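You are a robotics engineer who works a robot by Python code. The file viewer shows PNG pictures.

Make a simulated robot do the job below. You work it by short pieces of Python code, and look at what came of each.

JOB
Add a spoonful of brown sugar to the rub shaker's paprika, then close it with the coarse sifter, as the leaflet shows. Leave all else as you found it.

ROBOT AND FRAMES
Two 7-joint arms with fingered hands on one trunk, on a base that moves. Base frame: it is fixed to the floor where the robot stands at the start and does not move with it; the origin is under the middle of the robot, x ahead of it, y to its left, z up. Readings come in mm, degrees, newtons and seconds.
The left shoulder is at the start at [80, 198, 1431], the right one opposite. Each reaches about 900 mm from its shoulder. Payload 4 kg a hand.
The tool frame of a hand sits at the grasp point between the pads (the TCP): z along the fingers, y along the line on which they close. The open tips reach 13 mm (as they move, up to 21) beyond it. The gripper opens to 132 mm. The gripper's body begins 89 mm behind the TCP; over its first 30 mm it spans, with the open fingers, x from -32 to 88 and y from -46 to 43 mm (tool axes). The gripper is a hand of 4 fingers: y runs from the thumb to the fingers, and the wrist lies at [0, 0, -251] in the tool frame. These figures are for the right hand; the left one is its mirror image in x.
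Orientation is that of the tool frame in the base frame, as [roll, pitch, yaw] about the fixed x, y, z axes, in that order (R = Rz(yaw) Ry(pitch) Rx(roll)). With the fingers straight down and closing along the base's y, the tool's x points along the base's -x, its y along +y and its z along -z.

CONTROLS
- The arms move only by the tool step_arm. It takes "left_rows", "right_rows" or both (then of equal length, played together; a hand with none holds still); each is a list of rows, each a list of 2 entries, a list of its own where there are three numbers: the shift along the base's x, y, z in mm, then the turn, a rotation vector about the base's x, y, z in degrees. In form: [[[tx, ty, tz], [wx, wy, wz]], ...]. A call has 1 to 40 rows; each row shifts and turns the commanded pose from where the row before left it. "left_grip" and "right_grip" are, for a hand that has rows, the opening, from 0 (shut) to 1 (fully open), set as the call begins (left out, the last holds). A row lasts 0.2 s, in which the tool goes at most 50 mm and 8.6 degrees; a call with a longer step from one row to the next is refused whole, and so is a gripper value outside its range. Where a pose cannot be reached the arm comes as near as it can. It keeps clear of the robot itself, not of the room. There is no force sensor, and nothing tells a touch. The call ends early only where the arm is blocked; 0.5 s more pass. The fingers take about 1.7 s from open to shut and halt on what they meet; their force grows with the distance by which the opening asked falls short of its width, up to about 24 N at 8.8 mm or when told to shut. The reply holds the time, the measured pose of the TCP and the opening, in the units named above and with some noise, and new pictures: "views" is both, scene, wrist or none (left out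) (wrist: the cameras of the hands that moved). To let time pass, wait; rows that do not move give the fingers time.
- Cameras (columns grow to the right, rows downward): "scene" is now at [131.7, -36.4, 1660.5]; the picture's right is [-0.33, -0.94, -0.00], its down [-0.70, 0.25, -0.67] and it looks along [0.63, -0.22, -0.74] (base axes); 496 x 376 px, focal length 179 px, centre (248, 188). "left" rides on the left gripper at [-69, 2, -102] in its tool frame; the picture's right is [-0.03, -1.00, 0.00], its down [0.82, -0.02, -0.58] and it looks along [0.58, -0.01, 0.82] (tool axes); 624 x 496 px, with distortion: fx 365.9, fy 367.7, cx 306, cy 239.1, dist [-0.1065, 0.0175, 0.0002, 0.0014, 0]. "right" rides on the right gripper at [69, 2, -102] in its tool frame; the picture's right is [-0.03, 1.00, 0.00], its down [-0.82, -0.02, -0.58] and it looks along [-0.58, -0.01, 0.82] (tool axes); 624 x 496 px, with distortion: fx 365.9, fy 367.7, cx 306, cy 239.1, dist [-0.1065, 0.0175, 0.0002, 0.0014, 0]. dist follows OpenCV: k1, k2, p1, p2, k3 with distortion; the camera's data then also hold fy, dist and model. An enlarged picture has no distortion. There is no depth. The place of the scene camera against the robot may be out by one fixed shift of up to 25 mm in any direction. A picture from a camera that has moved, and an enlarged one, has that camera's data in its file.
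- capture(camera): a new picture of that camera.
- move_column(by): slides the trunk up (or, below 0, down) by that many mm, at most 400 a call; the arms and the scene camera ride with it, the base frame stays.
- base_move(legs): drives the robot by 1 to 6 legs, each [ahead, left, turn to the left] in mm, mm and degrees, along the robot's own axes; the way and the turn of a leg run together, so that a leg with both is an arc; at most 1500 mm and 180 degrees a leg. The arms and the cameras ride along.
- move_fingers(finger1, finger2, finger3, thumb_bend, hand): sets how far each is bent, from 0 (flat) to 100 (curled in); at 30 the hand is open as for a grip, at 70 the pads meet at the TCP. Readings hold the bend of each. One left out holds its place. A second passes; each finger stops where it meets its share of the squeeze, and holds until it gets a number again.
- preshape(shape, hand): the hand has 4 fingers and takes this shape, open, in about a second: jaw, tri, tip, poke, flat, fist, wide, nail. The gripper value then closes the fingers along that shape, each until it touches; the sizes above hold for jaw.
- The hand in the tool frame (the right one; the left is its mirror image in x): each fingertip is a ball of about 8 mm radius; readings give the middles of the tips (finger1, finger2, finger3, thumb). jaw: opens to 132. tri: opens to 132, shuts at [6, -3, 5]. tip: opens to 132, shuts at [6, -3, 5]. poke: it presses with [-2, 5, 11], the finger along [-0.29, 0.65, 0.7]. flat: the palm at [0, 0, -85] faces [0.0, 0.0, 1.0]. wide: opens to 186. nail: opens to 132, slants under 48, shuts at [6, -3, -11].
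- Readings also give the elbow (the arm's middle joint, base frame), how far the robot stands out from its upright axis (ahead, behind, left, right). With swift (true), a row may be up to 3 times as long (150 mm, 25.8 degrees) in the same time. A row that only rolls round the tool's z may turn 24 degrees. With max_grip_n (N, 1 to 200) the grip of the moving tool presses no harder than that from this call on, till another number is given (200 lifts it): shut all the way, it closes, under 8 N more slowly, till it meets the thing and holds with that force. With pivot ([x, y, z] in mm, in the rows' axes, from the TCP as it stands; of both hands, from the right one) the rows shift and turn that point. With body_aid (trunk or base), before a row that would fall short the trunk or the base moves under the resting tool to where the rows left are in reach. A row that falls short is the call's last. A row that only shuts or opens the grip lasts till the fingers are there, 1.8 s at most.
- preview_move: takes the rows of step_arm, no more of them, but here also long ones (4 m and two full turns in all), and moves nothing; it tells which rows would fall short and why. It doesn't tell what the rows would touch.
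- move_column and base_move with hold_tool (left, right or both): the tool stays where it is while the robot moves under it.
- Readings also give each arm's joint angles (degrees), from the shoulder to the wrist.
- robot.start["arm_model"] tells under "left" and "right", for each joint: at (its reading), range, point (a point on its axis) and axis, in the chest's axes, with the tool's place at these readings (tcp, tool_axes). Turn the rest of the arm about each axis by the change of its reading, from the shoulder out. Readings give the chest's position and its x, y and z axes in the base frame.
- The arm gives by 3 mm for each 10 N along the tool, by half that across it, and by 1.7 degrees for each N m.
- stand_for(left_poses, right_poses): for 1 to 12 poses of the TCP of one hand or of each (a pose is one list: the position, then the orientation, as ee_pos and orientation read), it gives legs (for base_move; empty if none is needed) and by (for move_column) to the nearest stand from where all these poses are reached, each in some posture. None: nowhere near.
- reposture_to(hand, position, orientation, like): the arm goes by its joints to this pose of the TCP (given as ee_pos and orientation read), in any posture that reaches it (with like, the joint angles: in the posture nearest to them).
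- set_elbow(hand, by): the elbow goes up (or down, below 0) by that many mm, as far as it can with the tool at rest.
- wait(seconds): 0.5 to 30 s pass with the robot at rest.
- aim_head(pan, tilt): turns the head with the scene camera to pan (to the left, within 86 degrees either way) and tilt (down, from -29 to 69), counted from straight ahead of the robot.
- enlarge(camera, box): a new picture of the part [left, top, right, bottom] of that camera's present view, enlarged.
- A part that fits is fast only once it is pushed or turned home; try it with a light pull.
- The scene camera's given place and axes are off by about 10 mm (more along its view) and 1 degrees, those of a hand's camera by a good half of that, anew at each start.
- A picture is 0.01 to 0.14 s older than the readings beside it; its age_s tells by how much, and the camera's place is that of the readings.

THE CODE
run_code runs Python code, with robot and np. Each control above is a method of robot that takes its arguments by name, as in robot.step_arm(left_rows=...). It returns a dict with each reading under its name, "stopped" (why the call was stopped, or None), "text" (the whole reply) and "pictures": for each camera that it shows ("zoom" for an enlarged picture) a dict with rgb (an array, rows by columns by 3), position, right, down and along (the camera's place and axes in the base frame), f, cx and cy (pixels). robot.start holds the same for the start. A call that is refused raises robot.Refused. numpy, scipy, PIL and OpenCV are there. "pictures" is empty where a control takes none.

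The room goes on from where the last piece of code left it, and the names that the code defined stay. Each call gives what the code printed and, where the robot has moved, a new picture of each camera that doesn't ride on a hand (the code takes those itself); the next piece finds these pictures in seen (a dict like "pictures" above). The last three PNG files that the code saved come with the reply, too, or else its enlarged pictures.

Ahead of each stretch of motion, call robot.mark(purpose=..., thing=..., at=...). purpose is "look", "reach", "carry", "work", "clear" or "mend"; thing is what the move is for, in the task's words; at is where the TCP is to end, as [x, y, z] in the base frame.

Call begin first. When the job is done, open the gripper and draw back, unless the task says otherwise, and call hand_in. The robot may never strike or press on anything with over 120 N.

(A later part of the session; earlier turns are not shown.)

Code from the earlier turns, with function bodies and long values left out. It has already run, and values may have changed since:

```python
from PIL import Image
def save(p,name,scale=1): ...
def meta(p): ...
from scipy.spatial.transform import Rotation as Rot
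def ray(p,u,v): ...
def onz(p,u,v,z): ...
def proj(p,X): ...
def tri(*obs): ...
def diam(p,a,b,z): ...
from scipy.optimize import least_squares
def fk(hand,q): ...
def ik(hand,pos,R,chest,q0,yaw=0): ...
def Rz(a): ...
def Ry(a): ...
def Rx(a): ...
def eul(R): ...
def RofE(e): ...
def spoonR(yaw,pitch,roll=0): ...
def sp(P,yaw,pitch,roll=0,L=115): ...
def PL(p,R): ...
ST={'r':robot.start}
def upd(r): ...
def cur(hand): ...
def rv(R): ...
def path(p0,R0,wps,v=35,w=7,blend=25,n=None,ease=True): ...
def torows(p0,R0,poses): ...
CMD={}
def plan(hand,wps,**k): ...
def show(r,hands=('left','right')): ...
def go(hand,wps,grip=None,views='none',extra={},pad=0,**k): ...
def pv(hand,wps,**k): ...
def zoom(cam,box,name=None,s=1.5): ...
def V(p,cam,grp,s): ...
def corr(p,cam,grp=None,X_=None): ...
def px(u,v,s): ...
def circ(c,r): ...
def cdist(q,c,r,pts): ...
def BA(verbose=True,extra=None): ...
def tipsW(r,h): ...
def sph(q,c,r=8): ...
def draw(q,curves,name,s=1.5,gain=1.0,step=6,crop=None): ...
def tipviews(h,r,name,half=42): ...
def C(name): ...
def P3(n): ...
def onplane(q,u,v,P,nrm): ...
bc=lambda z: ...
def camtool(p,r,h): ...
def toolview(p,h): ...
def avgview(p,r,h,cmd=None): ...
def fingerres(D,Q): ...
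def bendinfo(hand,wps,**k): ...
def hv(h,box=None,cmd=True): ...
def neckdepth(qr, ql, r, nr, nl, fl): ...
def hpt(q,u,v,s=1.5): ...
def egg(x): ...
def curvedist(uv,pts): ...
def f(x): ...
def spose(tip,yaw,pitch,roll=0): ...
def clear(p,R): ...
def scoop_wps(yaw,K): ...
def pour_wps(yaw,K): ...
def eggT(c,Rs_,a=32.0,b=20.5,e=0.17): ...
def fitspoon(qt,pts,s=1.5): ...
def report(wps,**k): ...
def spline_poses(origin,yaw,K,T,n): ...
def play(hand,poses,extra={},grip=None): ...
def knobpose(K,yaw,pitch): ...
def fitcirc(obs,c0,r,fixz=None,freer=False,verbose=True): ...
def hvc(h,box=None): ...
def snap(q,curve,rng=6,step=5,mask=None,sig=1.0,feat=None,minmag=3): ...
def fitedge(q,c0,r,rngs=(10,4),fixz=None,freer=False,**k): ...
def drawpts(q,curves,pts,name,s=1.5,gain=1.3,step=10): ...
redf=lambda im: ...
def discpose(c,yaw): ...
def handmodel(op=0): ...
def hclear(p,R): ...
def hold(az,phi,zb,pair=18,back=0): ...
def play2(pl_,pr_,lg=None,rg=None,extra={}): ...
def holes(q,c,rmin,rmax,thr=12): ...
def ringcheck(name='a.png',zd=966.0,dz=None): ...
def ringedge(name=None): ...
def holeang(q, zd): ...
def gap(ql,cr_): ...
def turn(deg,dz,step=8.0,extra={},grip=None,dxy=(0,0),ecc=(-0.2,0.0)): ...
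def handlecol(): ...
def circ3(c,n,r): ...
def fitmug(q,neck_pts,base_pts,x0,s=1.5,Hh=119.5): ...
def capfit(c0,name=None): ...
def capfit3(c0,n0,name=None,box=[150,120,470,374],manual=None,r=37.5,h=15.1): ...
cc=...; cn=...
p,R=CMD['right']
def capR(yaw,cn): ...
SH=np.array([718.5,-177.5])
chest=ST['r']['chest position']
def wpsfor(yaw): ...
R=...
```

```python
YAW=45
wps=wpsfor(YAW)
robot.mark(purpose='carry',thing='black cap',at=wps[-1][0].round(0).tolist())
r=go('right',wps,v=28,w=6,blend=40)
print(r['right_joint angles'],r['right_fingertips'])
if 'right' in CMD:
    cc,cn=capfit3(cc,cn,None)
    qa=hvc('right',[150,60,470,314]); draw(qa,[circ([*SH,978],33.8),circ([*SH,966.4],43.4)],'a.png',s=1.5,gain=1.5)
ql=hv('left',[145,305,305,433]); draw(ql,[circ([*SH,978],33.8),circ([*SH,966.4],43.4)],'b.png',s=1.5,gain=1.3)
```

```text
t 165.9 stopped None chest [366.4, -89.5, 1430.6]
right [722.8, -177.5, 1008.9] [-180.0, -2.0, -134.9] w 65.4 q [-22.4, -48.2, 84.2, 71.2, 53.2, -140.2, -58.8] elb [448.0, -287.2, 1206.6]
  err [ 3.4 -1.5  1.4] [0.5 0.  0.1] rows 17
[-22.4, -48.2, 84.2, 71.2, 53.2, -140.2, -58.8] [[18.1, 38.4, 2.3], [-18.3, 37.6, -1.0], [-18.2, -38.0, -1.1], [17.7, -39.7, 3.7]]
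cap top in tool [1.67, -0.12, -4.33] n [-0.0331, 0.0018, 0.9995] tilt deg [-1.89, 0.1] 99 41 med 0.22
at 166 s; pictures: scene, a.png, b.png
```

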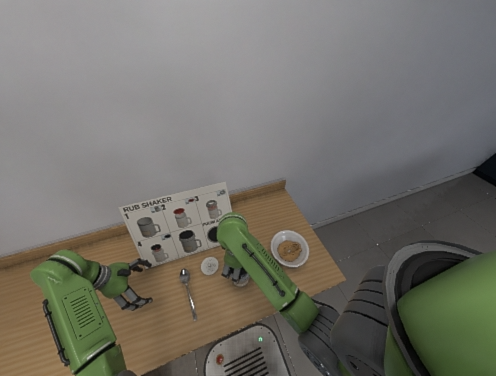

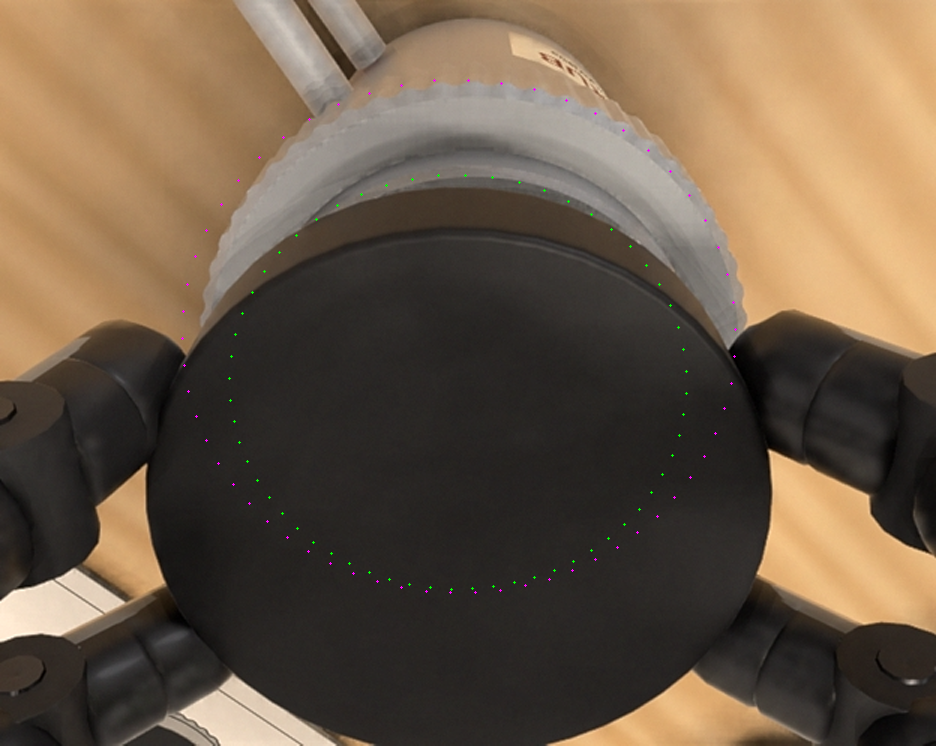

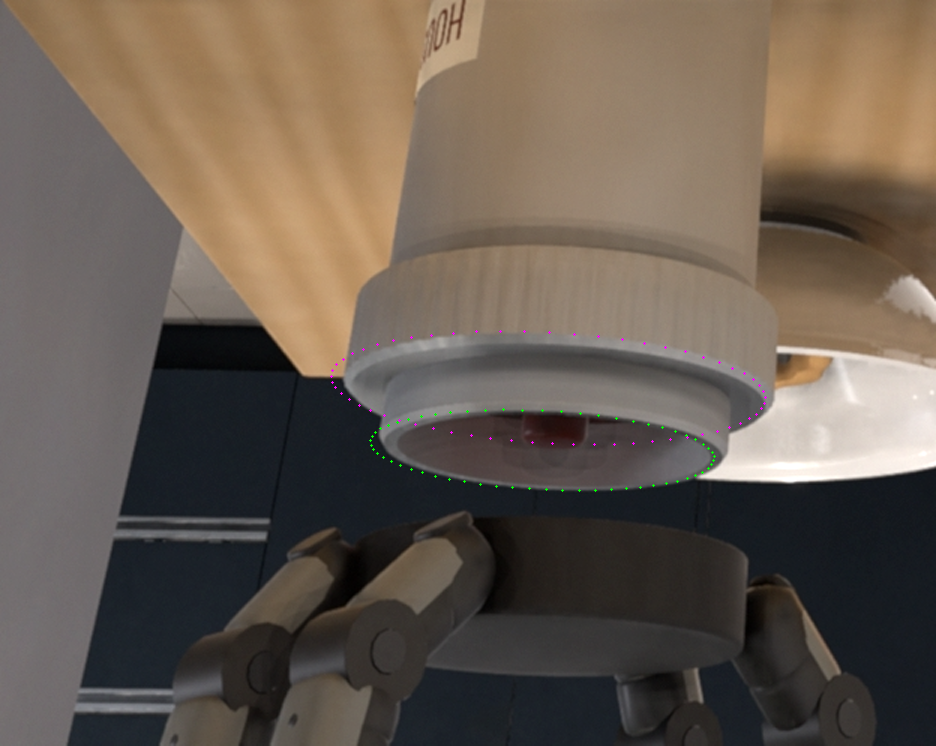

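```python
rs=[robot.capture(camera='right') for _ in range(6)]
print(np.array([x['right_ee_pos'] for x in rs]),CMD['right'][0])
upd(rs[-1]) if 'right_orientation' in rs[-1] else None
qa=hvc('right',[205,70,425,245]); draw(qa,[],'a.png',s=1.5,gain=1.5)
ql=hv('left',[195,345,295,425]); draw(ql,[],'b.png',s=1.5,gain=2)
```

```text
Traceback (most recent call last):
  File "code106", line 3, in <module>
    print(np.array([x['right_ee_pos'] for x in rs]),CMD['right'][0])
                    ~^^^^^^^^^^^^^^^^
KeyError: 'right_ee_pos'
at 166 s; pictures: none, as the robot has not moved
```

```python
print([np.round(x['pictures']['right']['position'],1).tolist() for x in rs])
qa=hvc('right',[205,70,425,245]); draw(qa,[],'a.png',s=1.5,gain=1.5)
ql=hv('left',[195,345,295,425]); draw(ql,[],'b.png',s=1.5,gain=2)
```

```text
[[675.9, -222.6, 1111.8], [675.9, -222.6, 1111.8], [675.9, -222.6, 1111.8], [675.9, -222.6, 1111.8], [675.9, -222.6, 1111.8], [675.9, -222.6, 1111.8]]
at 166 s; pictures: a.png, b.png
```

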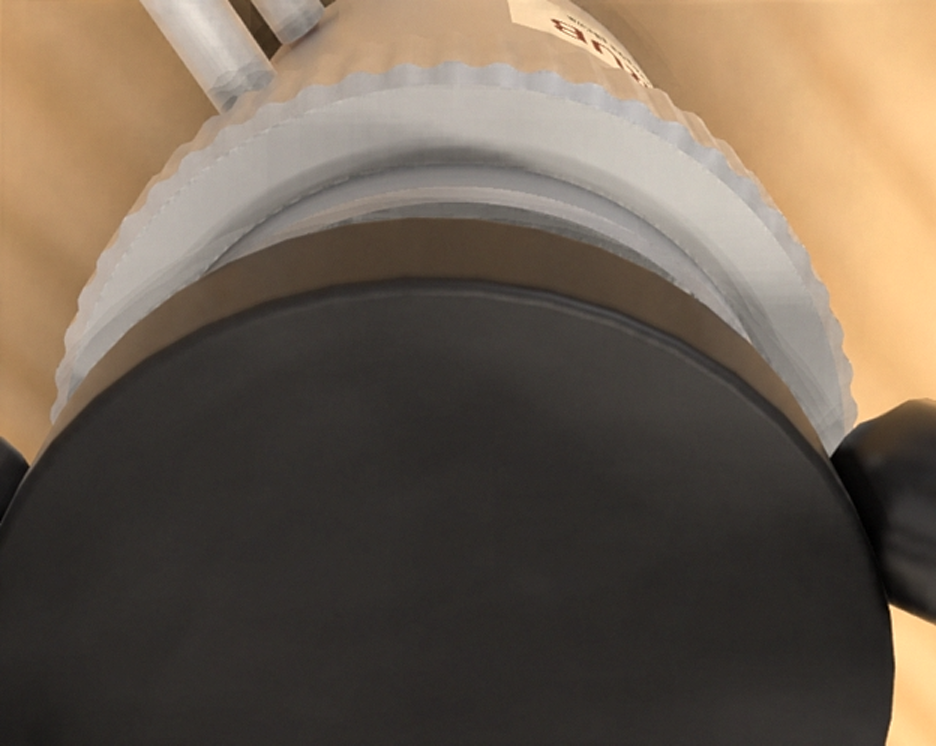

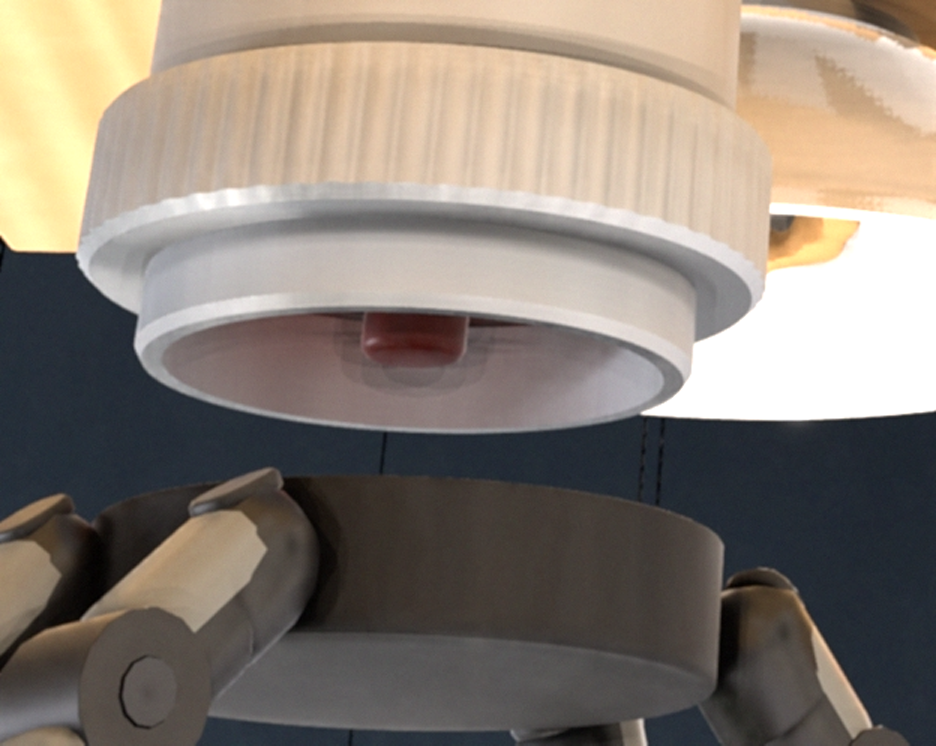

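```python
def P_(l,s=1.5): return [np.array(px(*p,s)) for p in l]
p,Rc_=CMD['right']; Rm=RofE(ST['r']['right_orientation']); capc=p+Rm@cc; capn=Rm@cn
print('cap top',capc,'n',np.degrees(capn[:2]).round(2).tolist())
base=P_([(205,272),(250,230),(300,199),(380,172),(460,165),(540,175),(620,205),(700,262),(745,325)])
inner=P_([(400,205),(470,203),(560,217),(640,252),(698,296)])
Lin=P_([(160,355),(420,307),(665,383),(250,318),(580,331)])
Lbase=P_([(420,213),(200,233),(620,243),(147,265),(693,287)])
Lcb=P_([(420,476),(600,490),(700,520),(724,545),(150,490),(97,520),(300,477)])
Lct=P_([(420,635),(600,650),(718,680),(400,729),(300,632),(600,722),(230,720)])
def f(x):
    c=x[:3]; d=x[3:6]; q2=dict(ql); q2['position']=ql['position']+d
    sr=0.1; sl=0.12
    return np.r_[curvedist(proj(qa,circ(c-[0,0,11.6],33.8)),base)*0.14,curvedist(proj(qa,circ(c,31.1)),inner)*0.13,
      curvedist(proj(q2,circ(c,31.1)),Lin)*0.18,curvedist(proj(q2,circ(c-[0,0,11.6],33.8)),Lbase)*0.18,
      curvedist(proj(q2,circ3(capc+15.1*capn,-capn,37.5)),Lcb)*0.18,curvedist(proj(q2,circ3(capc,-capn,37.5)),Lct)*0.18, d*0.01]
s=least_squares(f,[720,-176,978,0,0,0],loss='soft_l1',f_scale=0.2); print(s.x.round(2).tolist(),s.fun.round(2).tolist())
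NK=s.x[:3]; dl=s.x[3:]
q2=dict(ql); q2['position']=ql['position']+dl
draw(qa,[circ(NK-[0,0,11.6],33.8),circ(NK,31.1),circ(NK-[0,0,13],43.4),circ3(capc,-capn,37.5),circ3(capc+15.1*capn,-capn,37.5)],'a.png',gain=1.5,step=2)
draw(q2,[circ(NK-[0,0,11.6],33.8),circ(NK,31.1),circ(NK-[0,0,13],43.4),circ3(capc,-capn,37.5),circ3(capc+15.1*capn,-capn,37.5)],'b.png',gain=2,step=3)
print('cap bottom - neck top',capc+15.1*capn-NK)
```

```text
cap top [ 718.4 -177.2 1011.9] n [-0.15, -0.0]
[715.9, -176.22, 978.67, -5.29, -3.6, -1.17] [-0.11, 0.02, 0.16, 0.45, 0.67, 0.68, 0.55, 0.12, 0.04, -1.79, -1.55, -1.56, -1.54, -1.55, 0.21, -1.43, -0.02, -0.67, -1.19, 0.52, 0.81, 0.28, -0.04, 0.1, -0.31, -0.84, -0.44, 0.43, -0.5, 0.04, -0.1, 0.64, 0.42, -0.16, -0.14, 0.51, 0.2, -0.59, -0.05, -0.04, -0.01]
cap bottom - neck top [ 2.5 -0.9 18.2]
at 166 s; pictures: a.png, b.png
```

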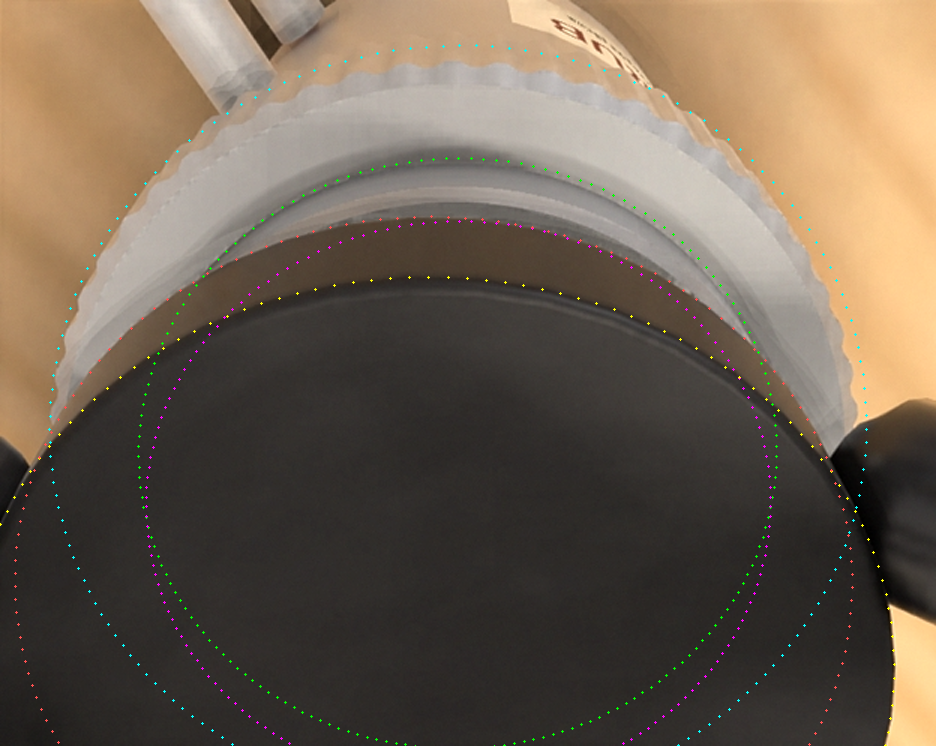

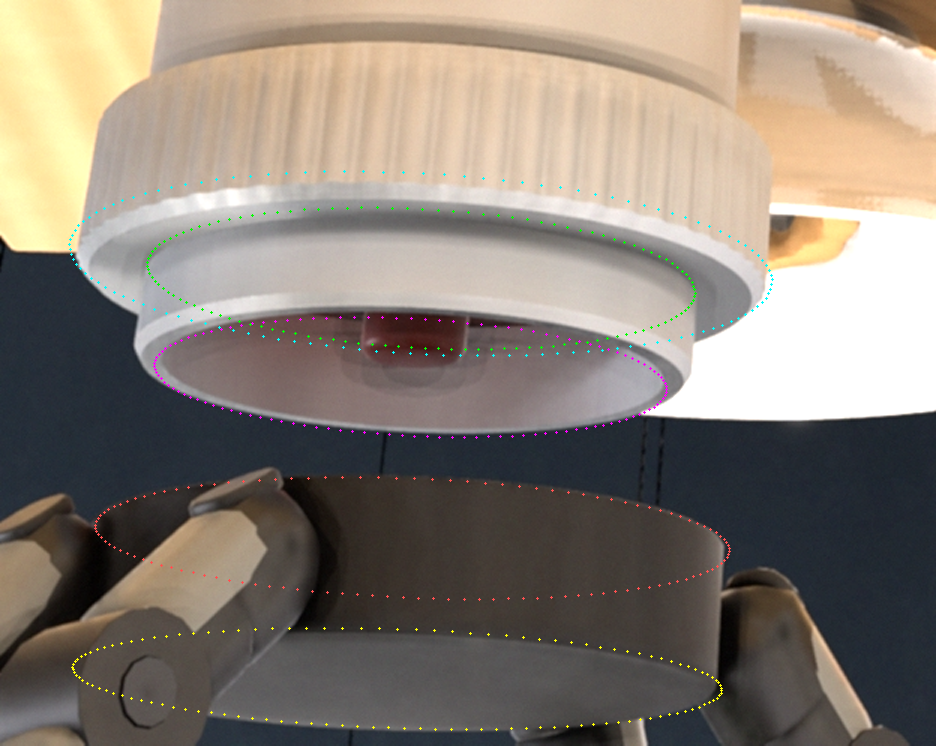

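```python
sh_in=P_([(455,85),(250,137),(130,248),(700,163),(815,330),(350,97),(600,110),(770,240)])
Lsh=P_([(420,200),(200,212),(90,262),(752,295),(620,224)])
Lout=P_([(420,432),(300,421),(560,428),(200,398),(650,412)])
def f(x):
    c=x[:3]; d=x[3:6]; h,rb,ri,rs_=x[6:10]; q2=dict(ql); q2['position']=ql['position']+d
    return np.r_[curvedist(proj(qa,circ(c-[0,0,h],rb)),base)*0.14,curvedist(proj(qa,circ(c,ri)),inner)*0.13,curvedist(proj(qa,circ(c-[0,0,h],rs_)),sh_in)*0.14,
      curvedist(proj(q2,circ(c,ri)),Lin)*0.18,curvedist(proj(q2,circ(c-[0,0,h],rb)),Lbase)*0.18,curvedist(proj(q2,circ(c-[0,0,h],rs_)),Lsh)*0.18,curvedist(proj(q2,circ(c,rb-1)),Lout)*0.18,
      curvedist(proj(q2,circ3(capc+15.1*capn,-capn,37.5)),Lcb)*0.18,curvedist(proj(q2,circ3(capc,-capn,37.5)),Lct)*0.18, d*0.01]
s=least_squares(f,[718,-176,978,0,0,0,11,33.8,31.1,41],loss='soft_l1',f_scale=0.2); print(s.x.round(2).tolist(),s.fun.round(2).tolist())
NK=s.x[:3]; dl=s.x[3:6]; hN,rb,ri,rs_=s.x[6:]
q2=dict(ql); q2['position']=ql['position']+dl
cv=[circ(NK-[0,0,hN],rb),circ(NK,ri),circ(NK-[0,0,hN],rs_),circ3(capc,-capn,37.5),circ3(capc+15.1*capn,-capn,37.5)]
draw(qa,cv,'a.png',gain=1.5,step=2); draw(q2,cv,'b.png',gain=2,step=3)
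print('cap bottom - neck top',capc+15.1*capn-NK)
```

```text
[716.08, -176.57, 978.0, -5.83, -7.29, -1.82, 10.04, 33.58, 32.44, 40.41] [-0.06, -0.03, 0.04, 0.22, 0.34, 0.28, 0.09, -0.37, -0.43, -0.12, 0.06, -0.05, -0.17, -0.31, 0.13, -0.16, -0.1, -0.15, 0.47, -0.04, 0.03, 0.25, 1.77, -0.17, 1.96, 0.6, 0.18, -0.22, 0.07, -0.35, -0.21, 0.03, 0.19, 0.39, -0.09, -0.09, -0.15, 0.07, 0.03, 0.14, 0.03, -0.11, -0.23, -0.74, -0.28, 0.75, -0.39, 0.31, -0.02, 0.54, 0.34, -0.02, 0.04, 0.41, 0.41, -0.4, -0.06, -0.07, -0.02]
cap bottom - neck top [ 2.3 -0.6 18.8]
at 166 s; pictures: a.png, b.png
```

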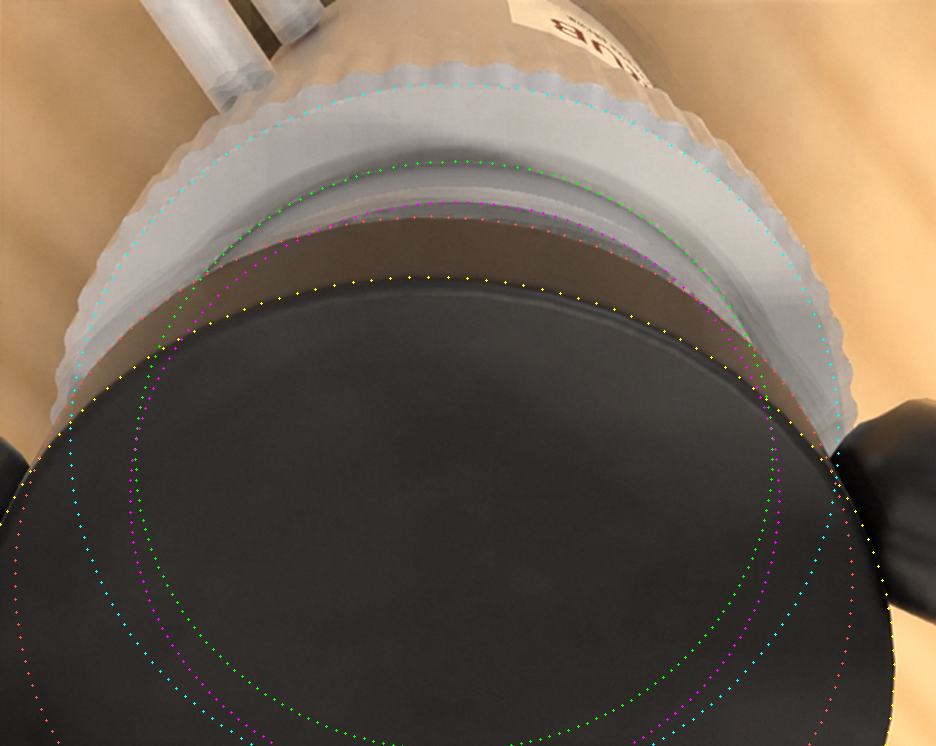

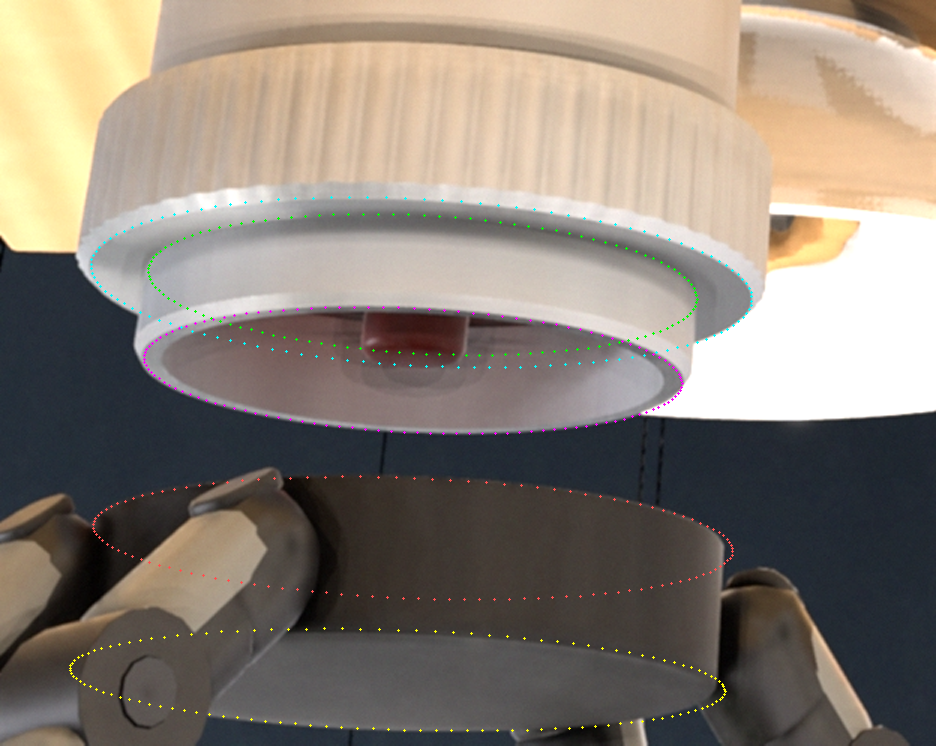

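```python
p,Rc_=CMD['right']; P=p+[-2.2,0.7,-15.5]
robot.mark(purpose='carry',thing='black cap',at=P.round(0).tolist())
r=go('right',[(P,Rc_)],n=4)
qa=hvc('right',[205,70,425,245]); ql=hv('left',[195,335,295,415])
p,Rc_=CMD['right']; Rm=RofE(ST['r']['right_orientation']); capc=p+Rm@cc; capn=Rm@cn
q2=dict(ql); q2['position']=ql['position']+dl
cv=[circ(NK-[0,0,hN],rb),circ(NK,ri),circ(NK-[0,0,hN],rs_),circ3(capc,-capn,37.5),circ3(capc+15.1*capn,-capn,37.5)]
draw(qa,cv,'a.png',gain=1.5,step=3); draw(q2,[],'b.png',gain=2,step=3)
```

```text
t 167.2 stopped None chest [366.3, -89.4, 1430.6]
right [720.0, -175.6, 992.6] [-180.0, -2.0, -134.9] w 65.4 q [-22.7, -47.3, 81.0, 72.0, 51.0, -137.2, -60.6] elb [446.5, -287.4, 1195.2]
  err [ 2.8 -0.3  0.6] [0.5 0.  0.1] rows 4
at 167 s; pictures: scene, a.png, b.png
```

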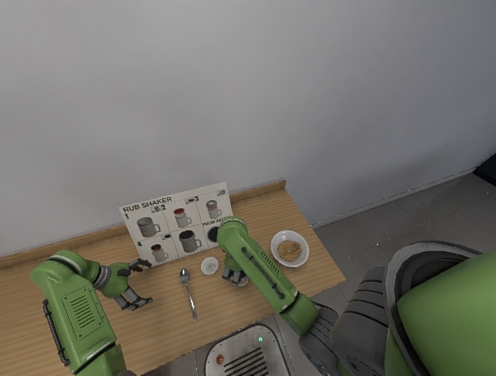

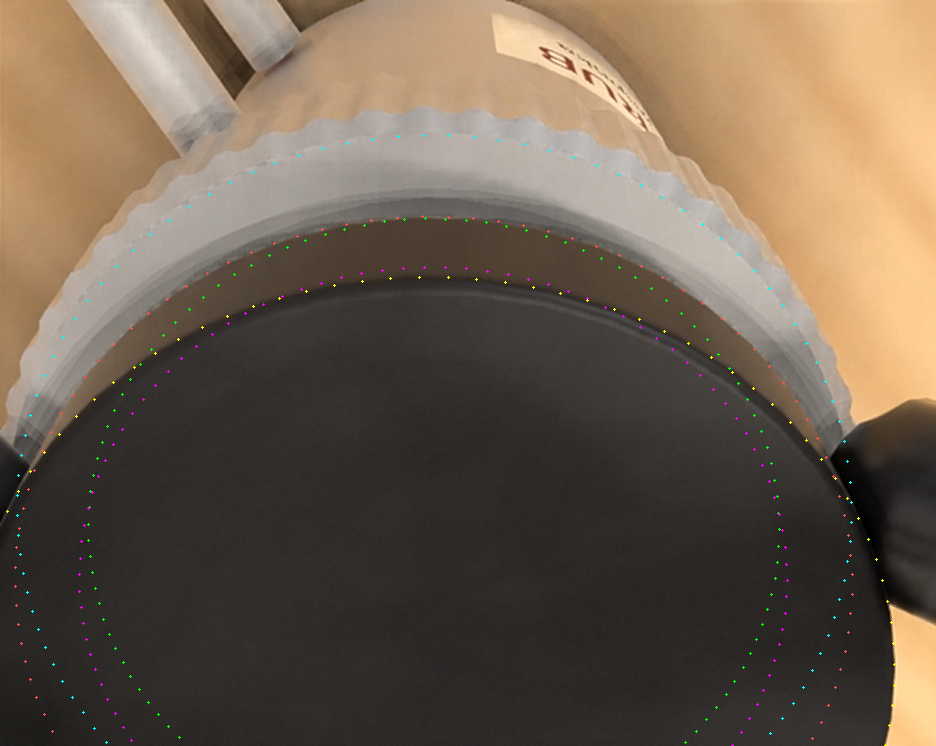

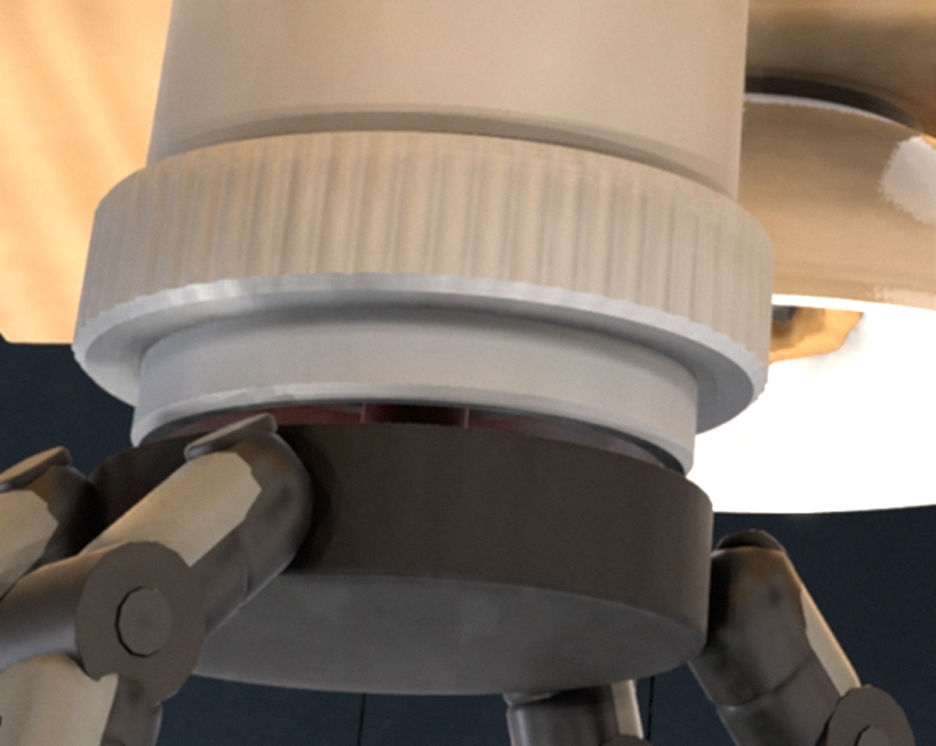

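```python
za=hv('left',[195,365,225,400]); zb=hv('left',[255,365,285,400])
ia=draw(za,[],None,s=1,gain=2.5); ib=draw(zb,[],None,s=1,gain=1.8); print(ia.shape,ib.shape)
Image.fromarray(np.hstack([ia,ib])).save('b.png')
qw=hvc('right',[180,70,440,277]); draw(qw,[circ(NK-[0,0,hN+2],42.6)],'a.png',gain=1.5,step=2)
```

```text
(497, 624, 3) (497, 624, 3)
at 167 s; pictures: b.png, a.png
```

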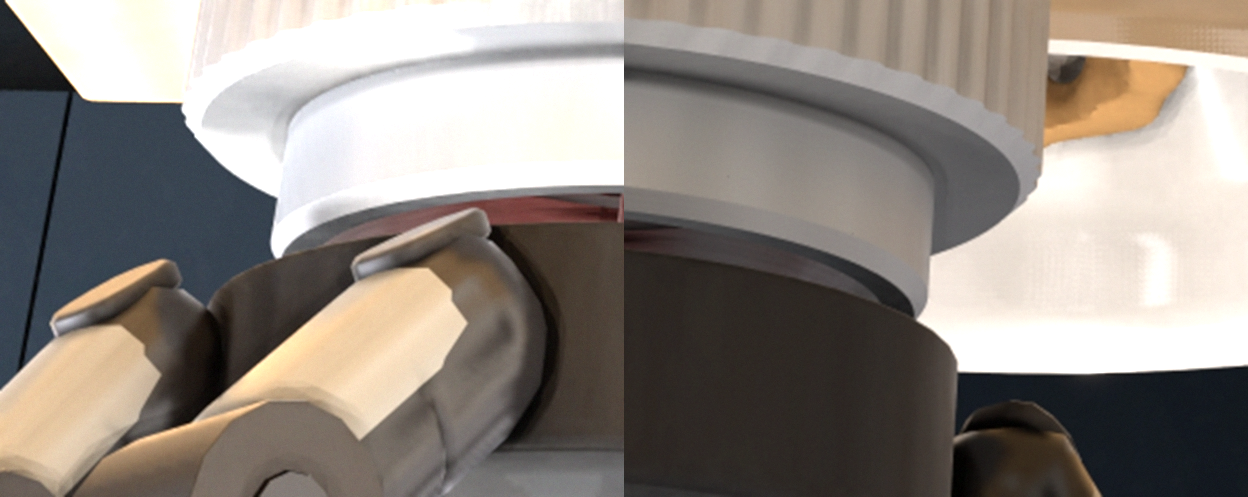

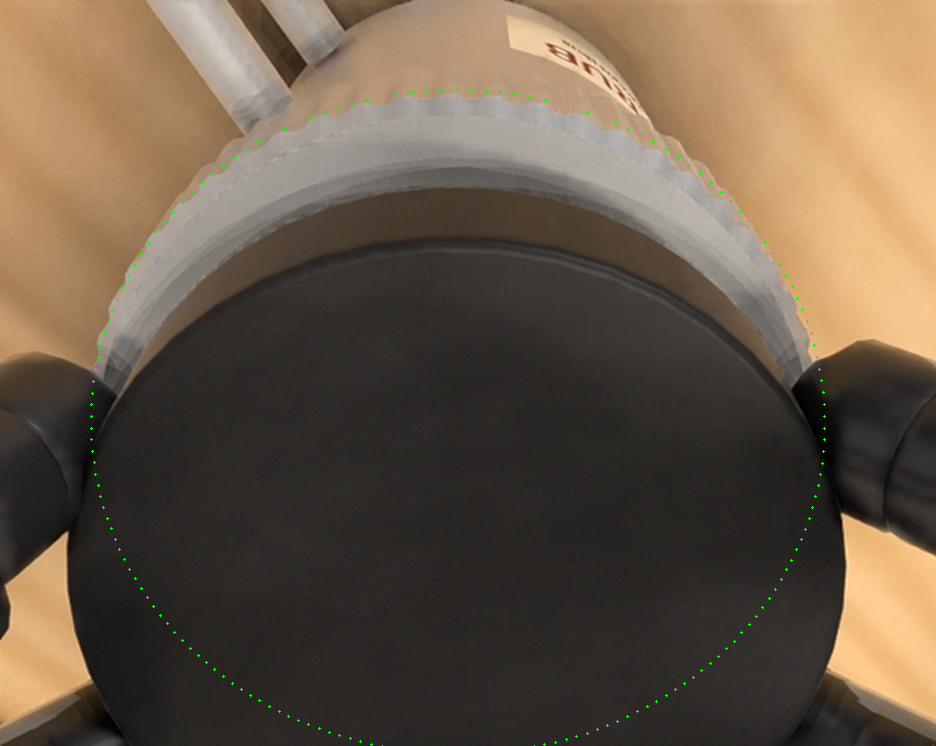

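```python
p,Rc_=CMD['right']; P0=p+[0.8,0.5,-1]
robot.mark(purpose='work',thing='black cap',at=(P0+[0,0,-10]).round(0).tolist())
r=play('right',[(P0,Rc_)]+[(P0+[0,0,-z],Rc_) for z in (2,4,6,8,10)])
print(r['right_fingertips'])
ql=hv('left',[185,315,305,411]); draw(ql,[],'b.png',gain=2)
qw=hvc('right',[180,70,440,277]); draw(qw,[circ(NK-[0,0,hN+2],42.6)],'a.png',gain=1.5,step=2)
cc2,cn2=capfit3(cc,cn,None)
```

```text
t 168.7 stopped None chest [366.4, -89.5, 1430.6]
right [720.2, -175.0, 981.6] [-180.0, -2.0, -134.9] w 65.4 q [-22.8, -46.2, 78.7, 72.0, 49.4, -134.9, -62.1] elb [446.3, -286.0, 1192.3]
  err [ 2.2 -0.2  0.6] [0.5 0.  0.1] rows 6
[[18.1, 38.4, 2.3], [-18.3, 37.6, -1.0], [-18.2, -38.0, -1.1], [17.7, -39.7, 3.7]]
cap top in tool [1.73, -0.14, -4.34] n [-0.0351, 0.0017, 0.9994] tilt deg [-2.01, 0.1] 101 42 med 0.24
at 169 s; pictures: scene, b.png, a.png
```

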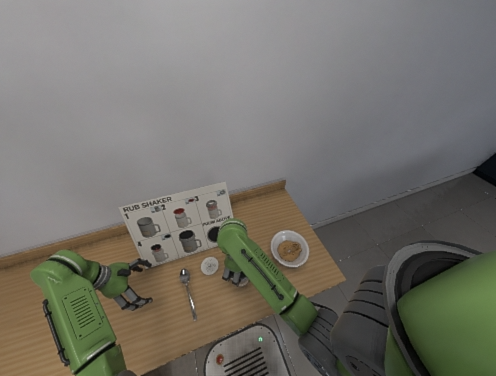

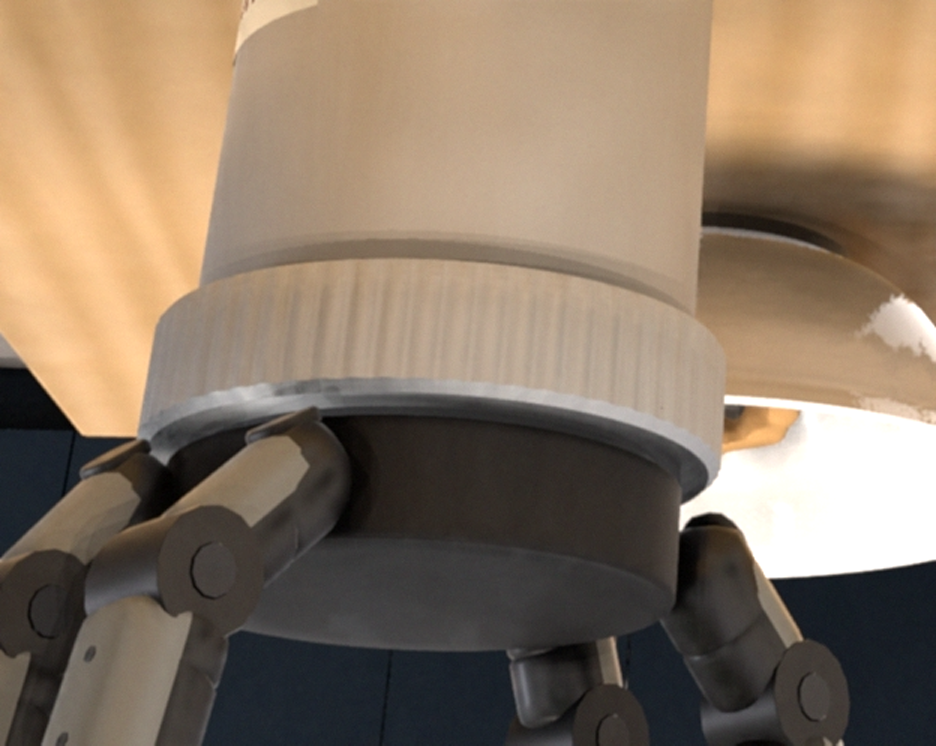

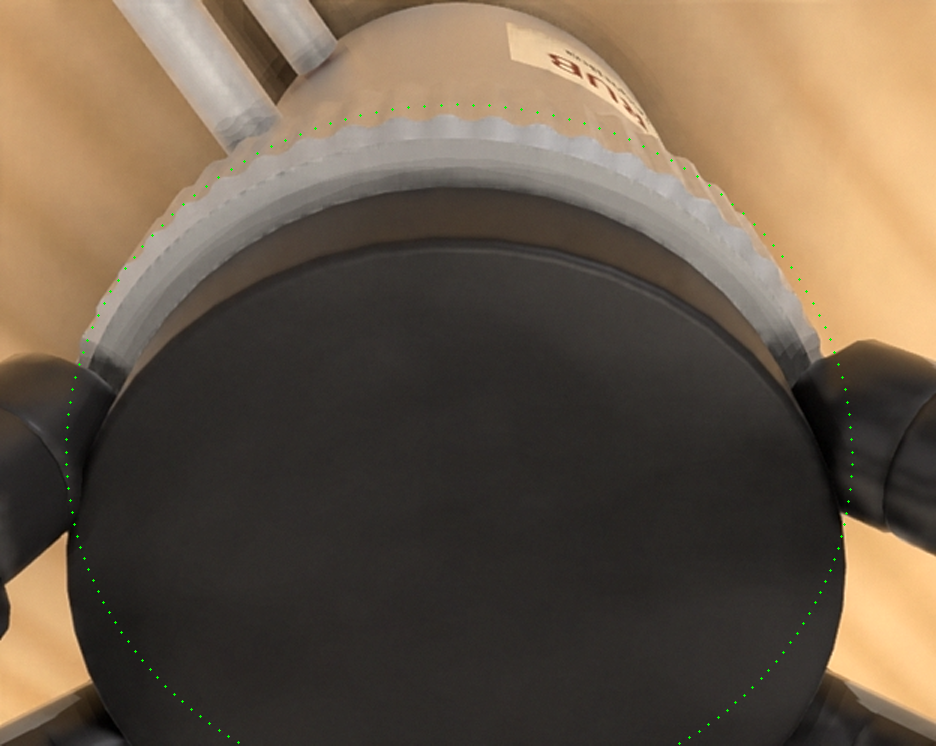

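```python
p,Rc_=CMD['right']
robot.mark(purpose='work',thing='black cap',at=(p+[0,0,-7]).round(0).tolist())
r=play('right',[(p+[0,0,-z],Rc_) for z in (1.5,3,4.5,6,7)])
print(r['right_fingertips'])
ql=hv('left',[185,315,305,411]); draw(ql,[],'b.png',gain=2)
qw=hvc('right',[180,70,440,277]); draw(qw,[],'a.png',gain=1.5,step=2)
cc2,cn2=capfit3(cc,cn,None)
```

```text
t 169.9 stopped None chest [364.9, -88.9, 1431.4]
right [721.5, -174.5, 979.2] [179.8, -1.8, -134.9] w 65.2 q [-22.5, -45.5, 78.1, 71.5, 49.4, -134.5, -62.7] elb [446.8, -286.7, 1193.1]
  err [3.5 0.3 5.2] [0.8 0.  0.1] rows 5
[[18.3, 39.5, 1.5], [-18.3, 37.6, -1.0], [-18.2, -38.0, -1.1], [17.7, -39.7, 3.7]]
cap top in tool [1.71, 0.08, -4.72] n [-0.0292, 0.0023, 0.9996] tilt deg [-1.67, 0.13] 99 43 med 0.2
at 170 s; pictures: scene, b.png, a.png
```

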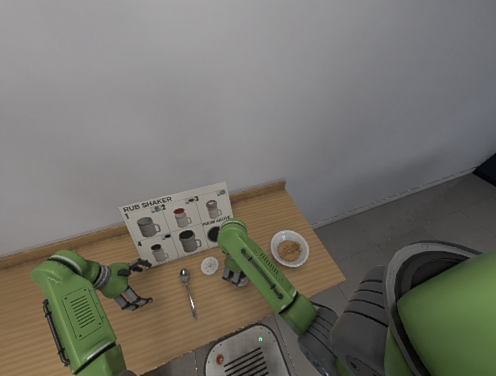

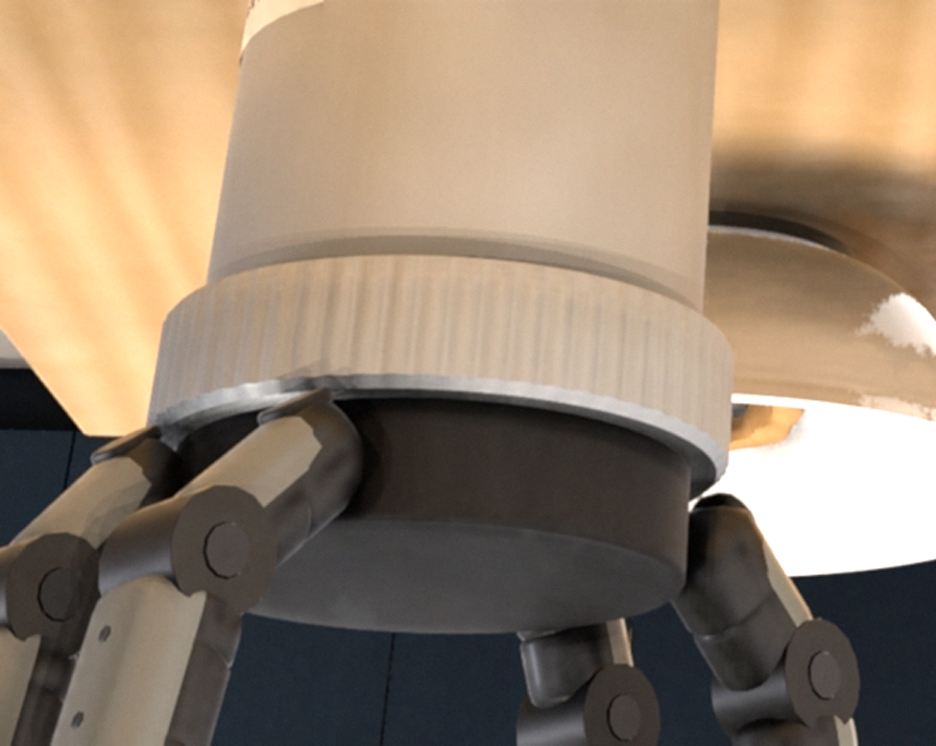

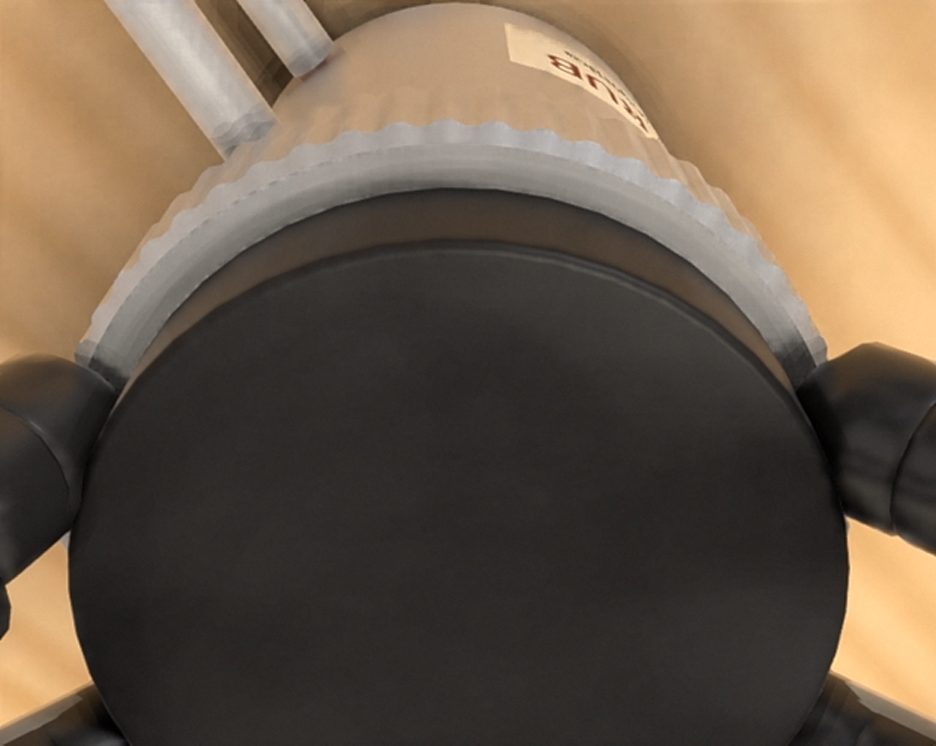

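```python
p,Rc_=CMD['right']; PCAP=p.copy()
qbefore=hv('left',[165,235,345,411])
robot.mark(purpose='work',thing='black cap',at=(p+[0,0,9]).round(0).tolist())
r=play('right',[(p+[0,0,z],Rc_) for z in (2.5,5,7,9)])
print(r['right_fingertips'])
ql=hv('left',[185,315,305,411]); draw(ql,[],'b.png',gain=2)
qw=hvc('right',[180,70,440,277]); draw(qw,[],'a.png',gain=1.5,step=2)
cc2,cn2=capfit3(cc,cn,None)
```

```text
t 171.2 stopped None chest [367.4, -88.9, 1431.4]
right [720.0, -173.8, 984.6] [-179.9, -2.1, -135.1] w 65.3 q [-23.0, -46.4, 79.1, 71.9, 49.6, -135.1, -61.8] elb [444.0, -287.2, 1191.1]
  err [2.  1.  1.6] [ 0.4  0.  -0.1] rows 4
[[18.1, 39.0, 0.7], [-18.3, 37.6, -1.0], [-18.2, -38.0, -1.1], [17.7, -39.7, 3.7]]
cap top in tool [1.56, 0.06, -4.41] n [-0.0153, 0.0056, 0.9999] tilt deg [-0.88, 0.32] 100 40 med 0.24
at 171 s; pictures: scene, b.png, a.png
```

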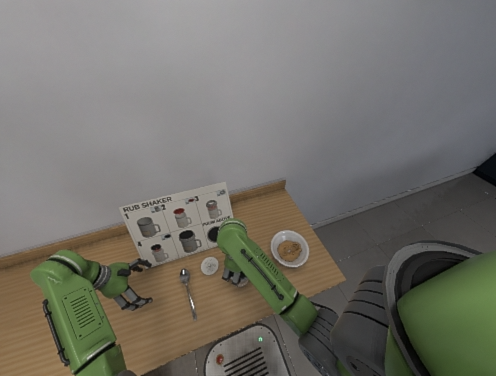

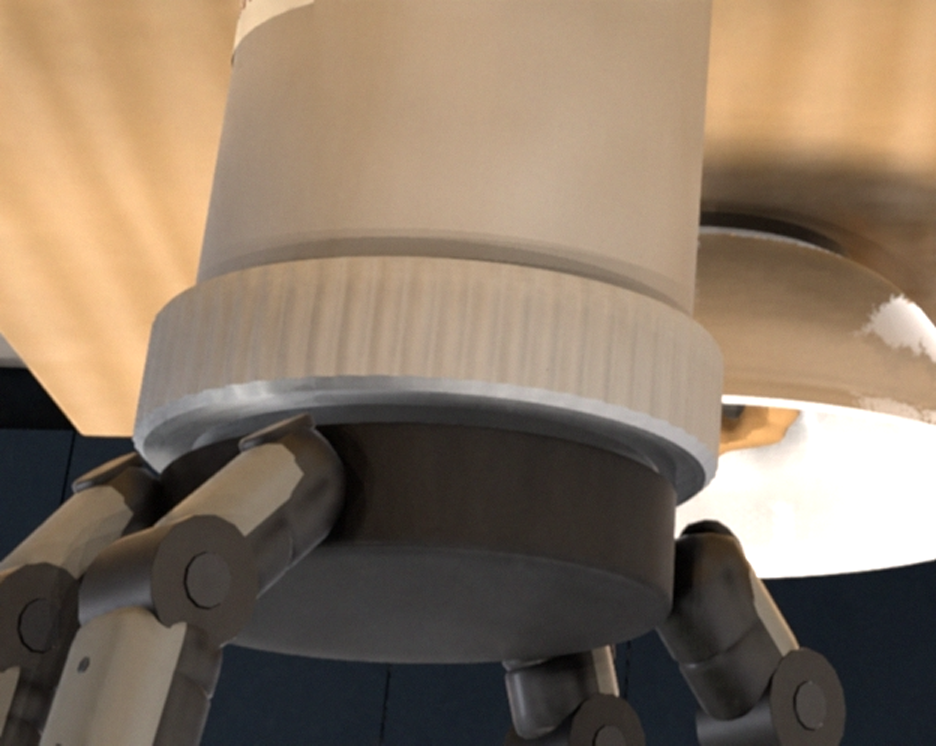

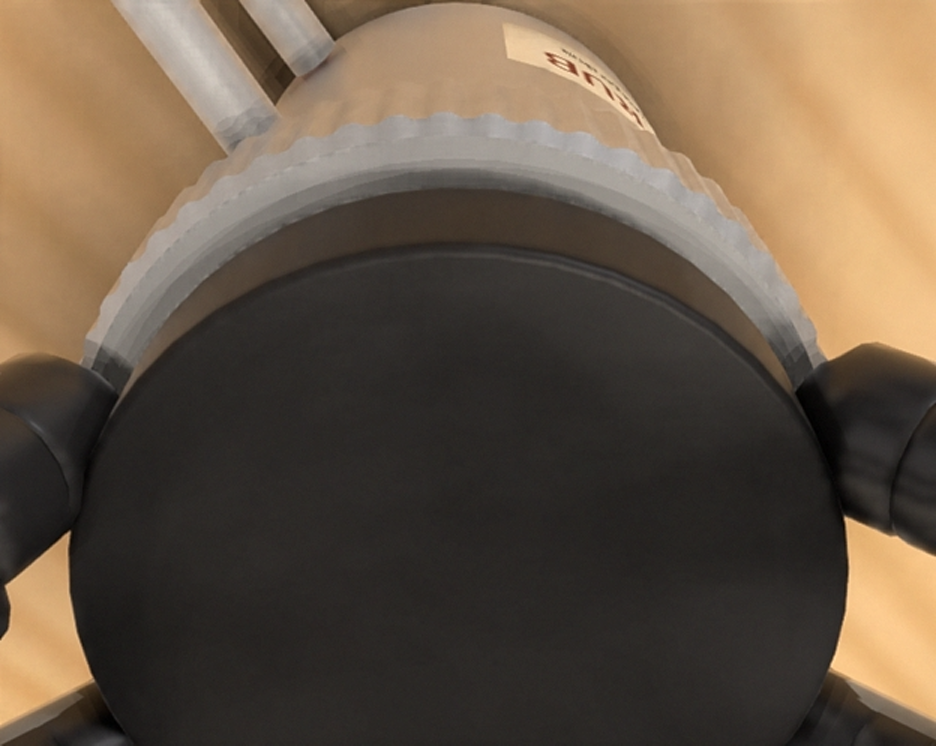

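```python
z1=zoom('scene',[115,178,245,276],'a.png',1.8)
z2=zoom('scene',[130,228,190,273],'b.png',1.8)
import os; print(sorted(os.listdir('.')))
```

```text
['.link', '.mark', '.new', '.shown', 'a.png', 'b.png', 'c.png', 'now.json', 'pics', 'printed.txt']
at 171 s; pictures: a.png, b.png
```

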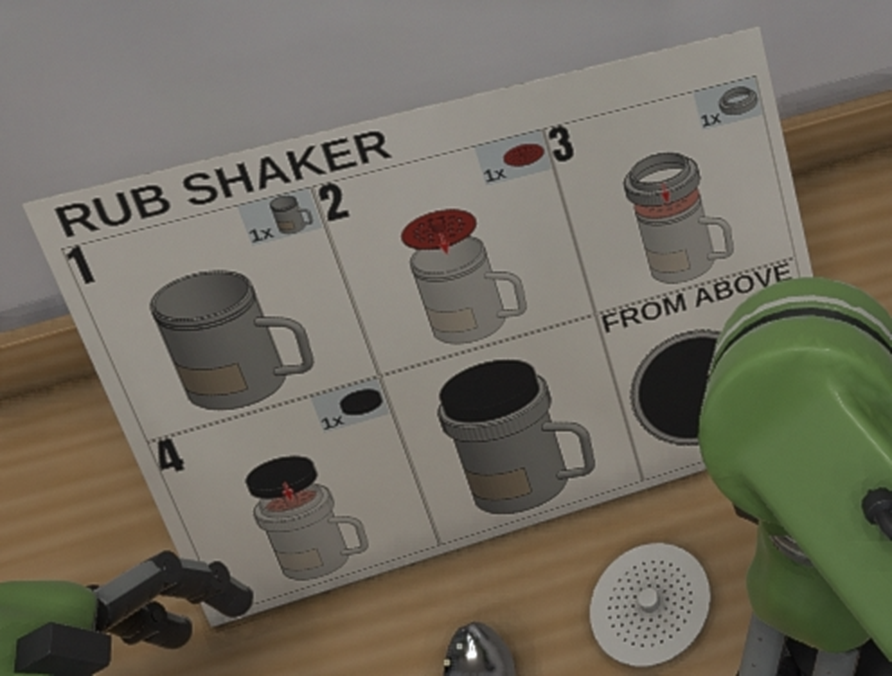

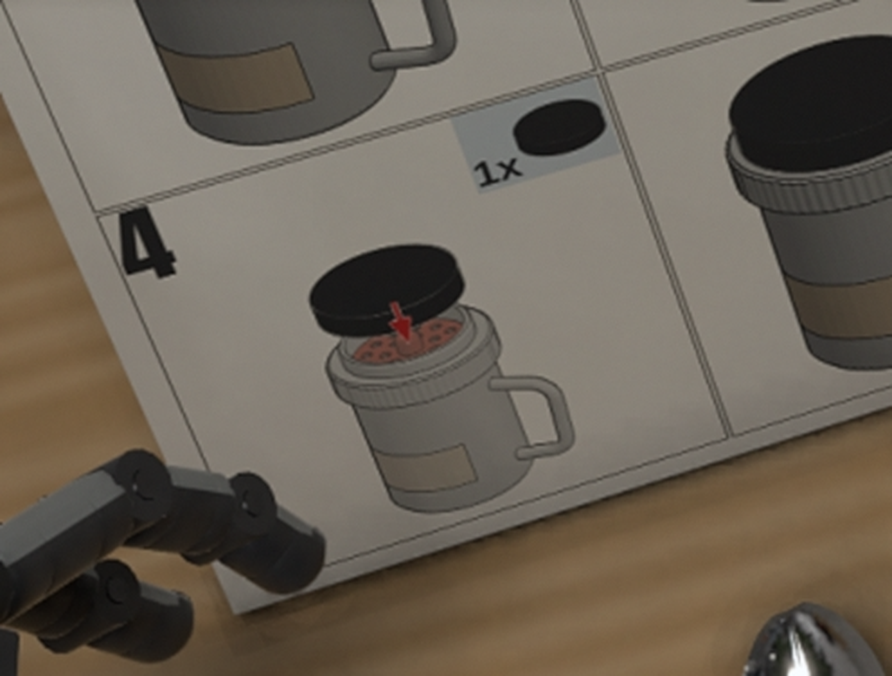

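```python
p,Rc_=CMD['right']
robot.mark(purpose='work',thing='black cap',at=(p+[0,0,-4]).round(0).tolist())
r=play('right',[(p+[0,0,-2],Rc_),(p+[0,0,-4],Rc_)])
CAPC=(p+Rc_@cc2)[:2]; R45=spoonR(45,0); print(CAPC)
p,_=CMD['right']
Pup=np.r_[CAPC,1005.]
robot.mark(purpose='work',thing='black cap',at=Pup.round(0).tolist())
poses=[(p+[0,0,0.5],Rc_),(p+[0,0,1.5],Rc_),(p+[0,0,3],Rc_)]+path(p+[0,0,3],Rc_,[(Pup,R45)],n=3)
r=play('right',poses,grip=0.68)
print(r['right_fingertips'])
ql=hv('left',[165,315,325,443]); draw(ql,[],'b.png',gain=2)
qw=hvc('right',[150,60,470,314]); draw(qw,[circ([*CAPC,983],37.5)],'a.png',gain=1.5,step=2)
```

```text
t 172.1 stopped None chest [367.0, -88.8, 1431.5]
right [721.3, -174.7, 979.2] [-179.9, -1.9, -135.0] w 65.3 q [-22.8, -46.1, 78.3, 72.0, 49.1, -134.3, -62.4] elb [445.7, -288.0, 1194.9]
  err [3.3 0.1 0.2] [ 0.5 -0.1 -0. ] rows 2
[ 717.  -175.7]
t 174.8 stopped None chest [367.2, -88.9, 1431.5]
right [719.6, -175.1, 1006.3] [179.8, 0.2, -135.0] w 90.4 q [-21.9, -50.0, 82.3, 75.0, 51.7, -136.6, -61.5] elb [437.9, -291.1, 1201.0]
  err [2.6 0.6 1.3] [ 0.3 -0.   0. ] rows 6
[[17.9, 51.7, 5.0], [-18.0, 53.0, 5.5], [-17.7, -52.4, 5.8], [18.8, -53.2, 6.2]]
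at 175 s; pictures: scene, b.png, a.png
```

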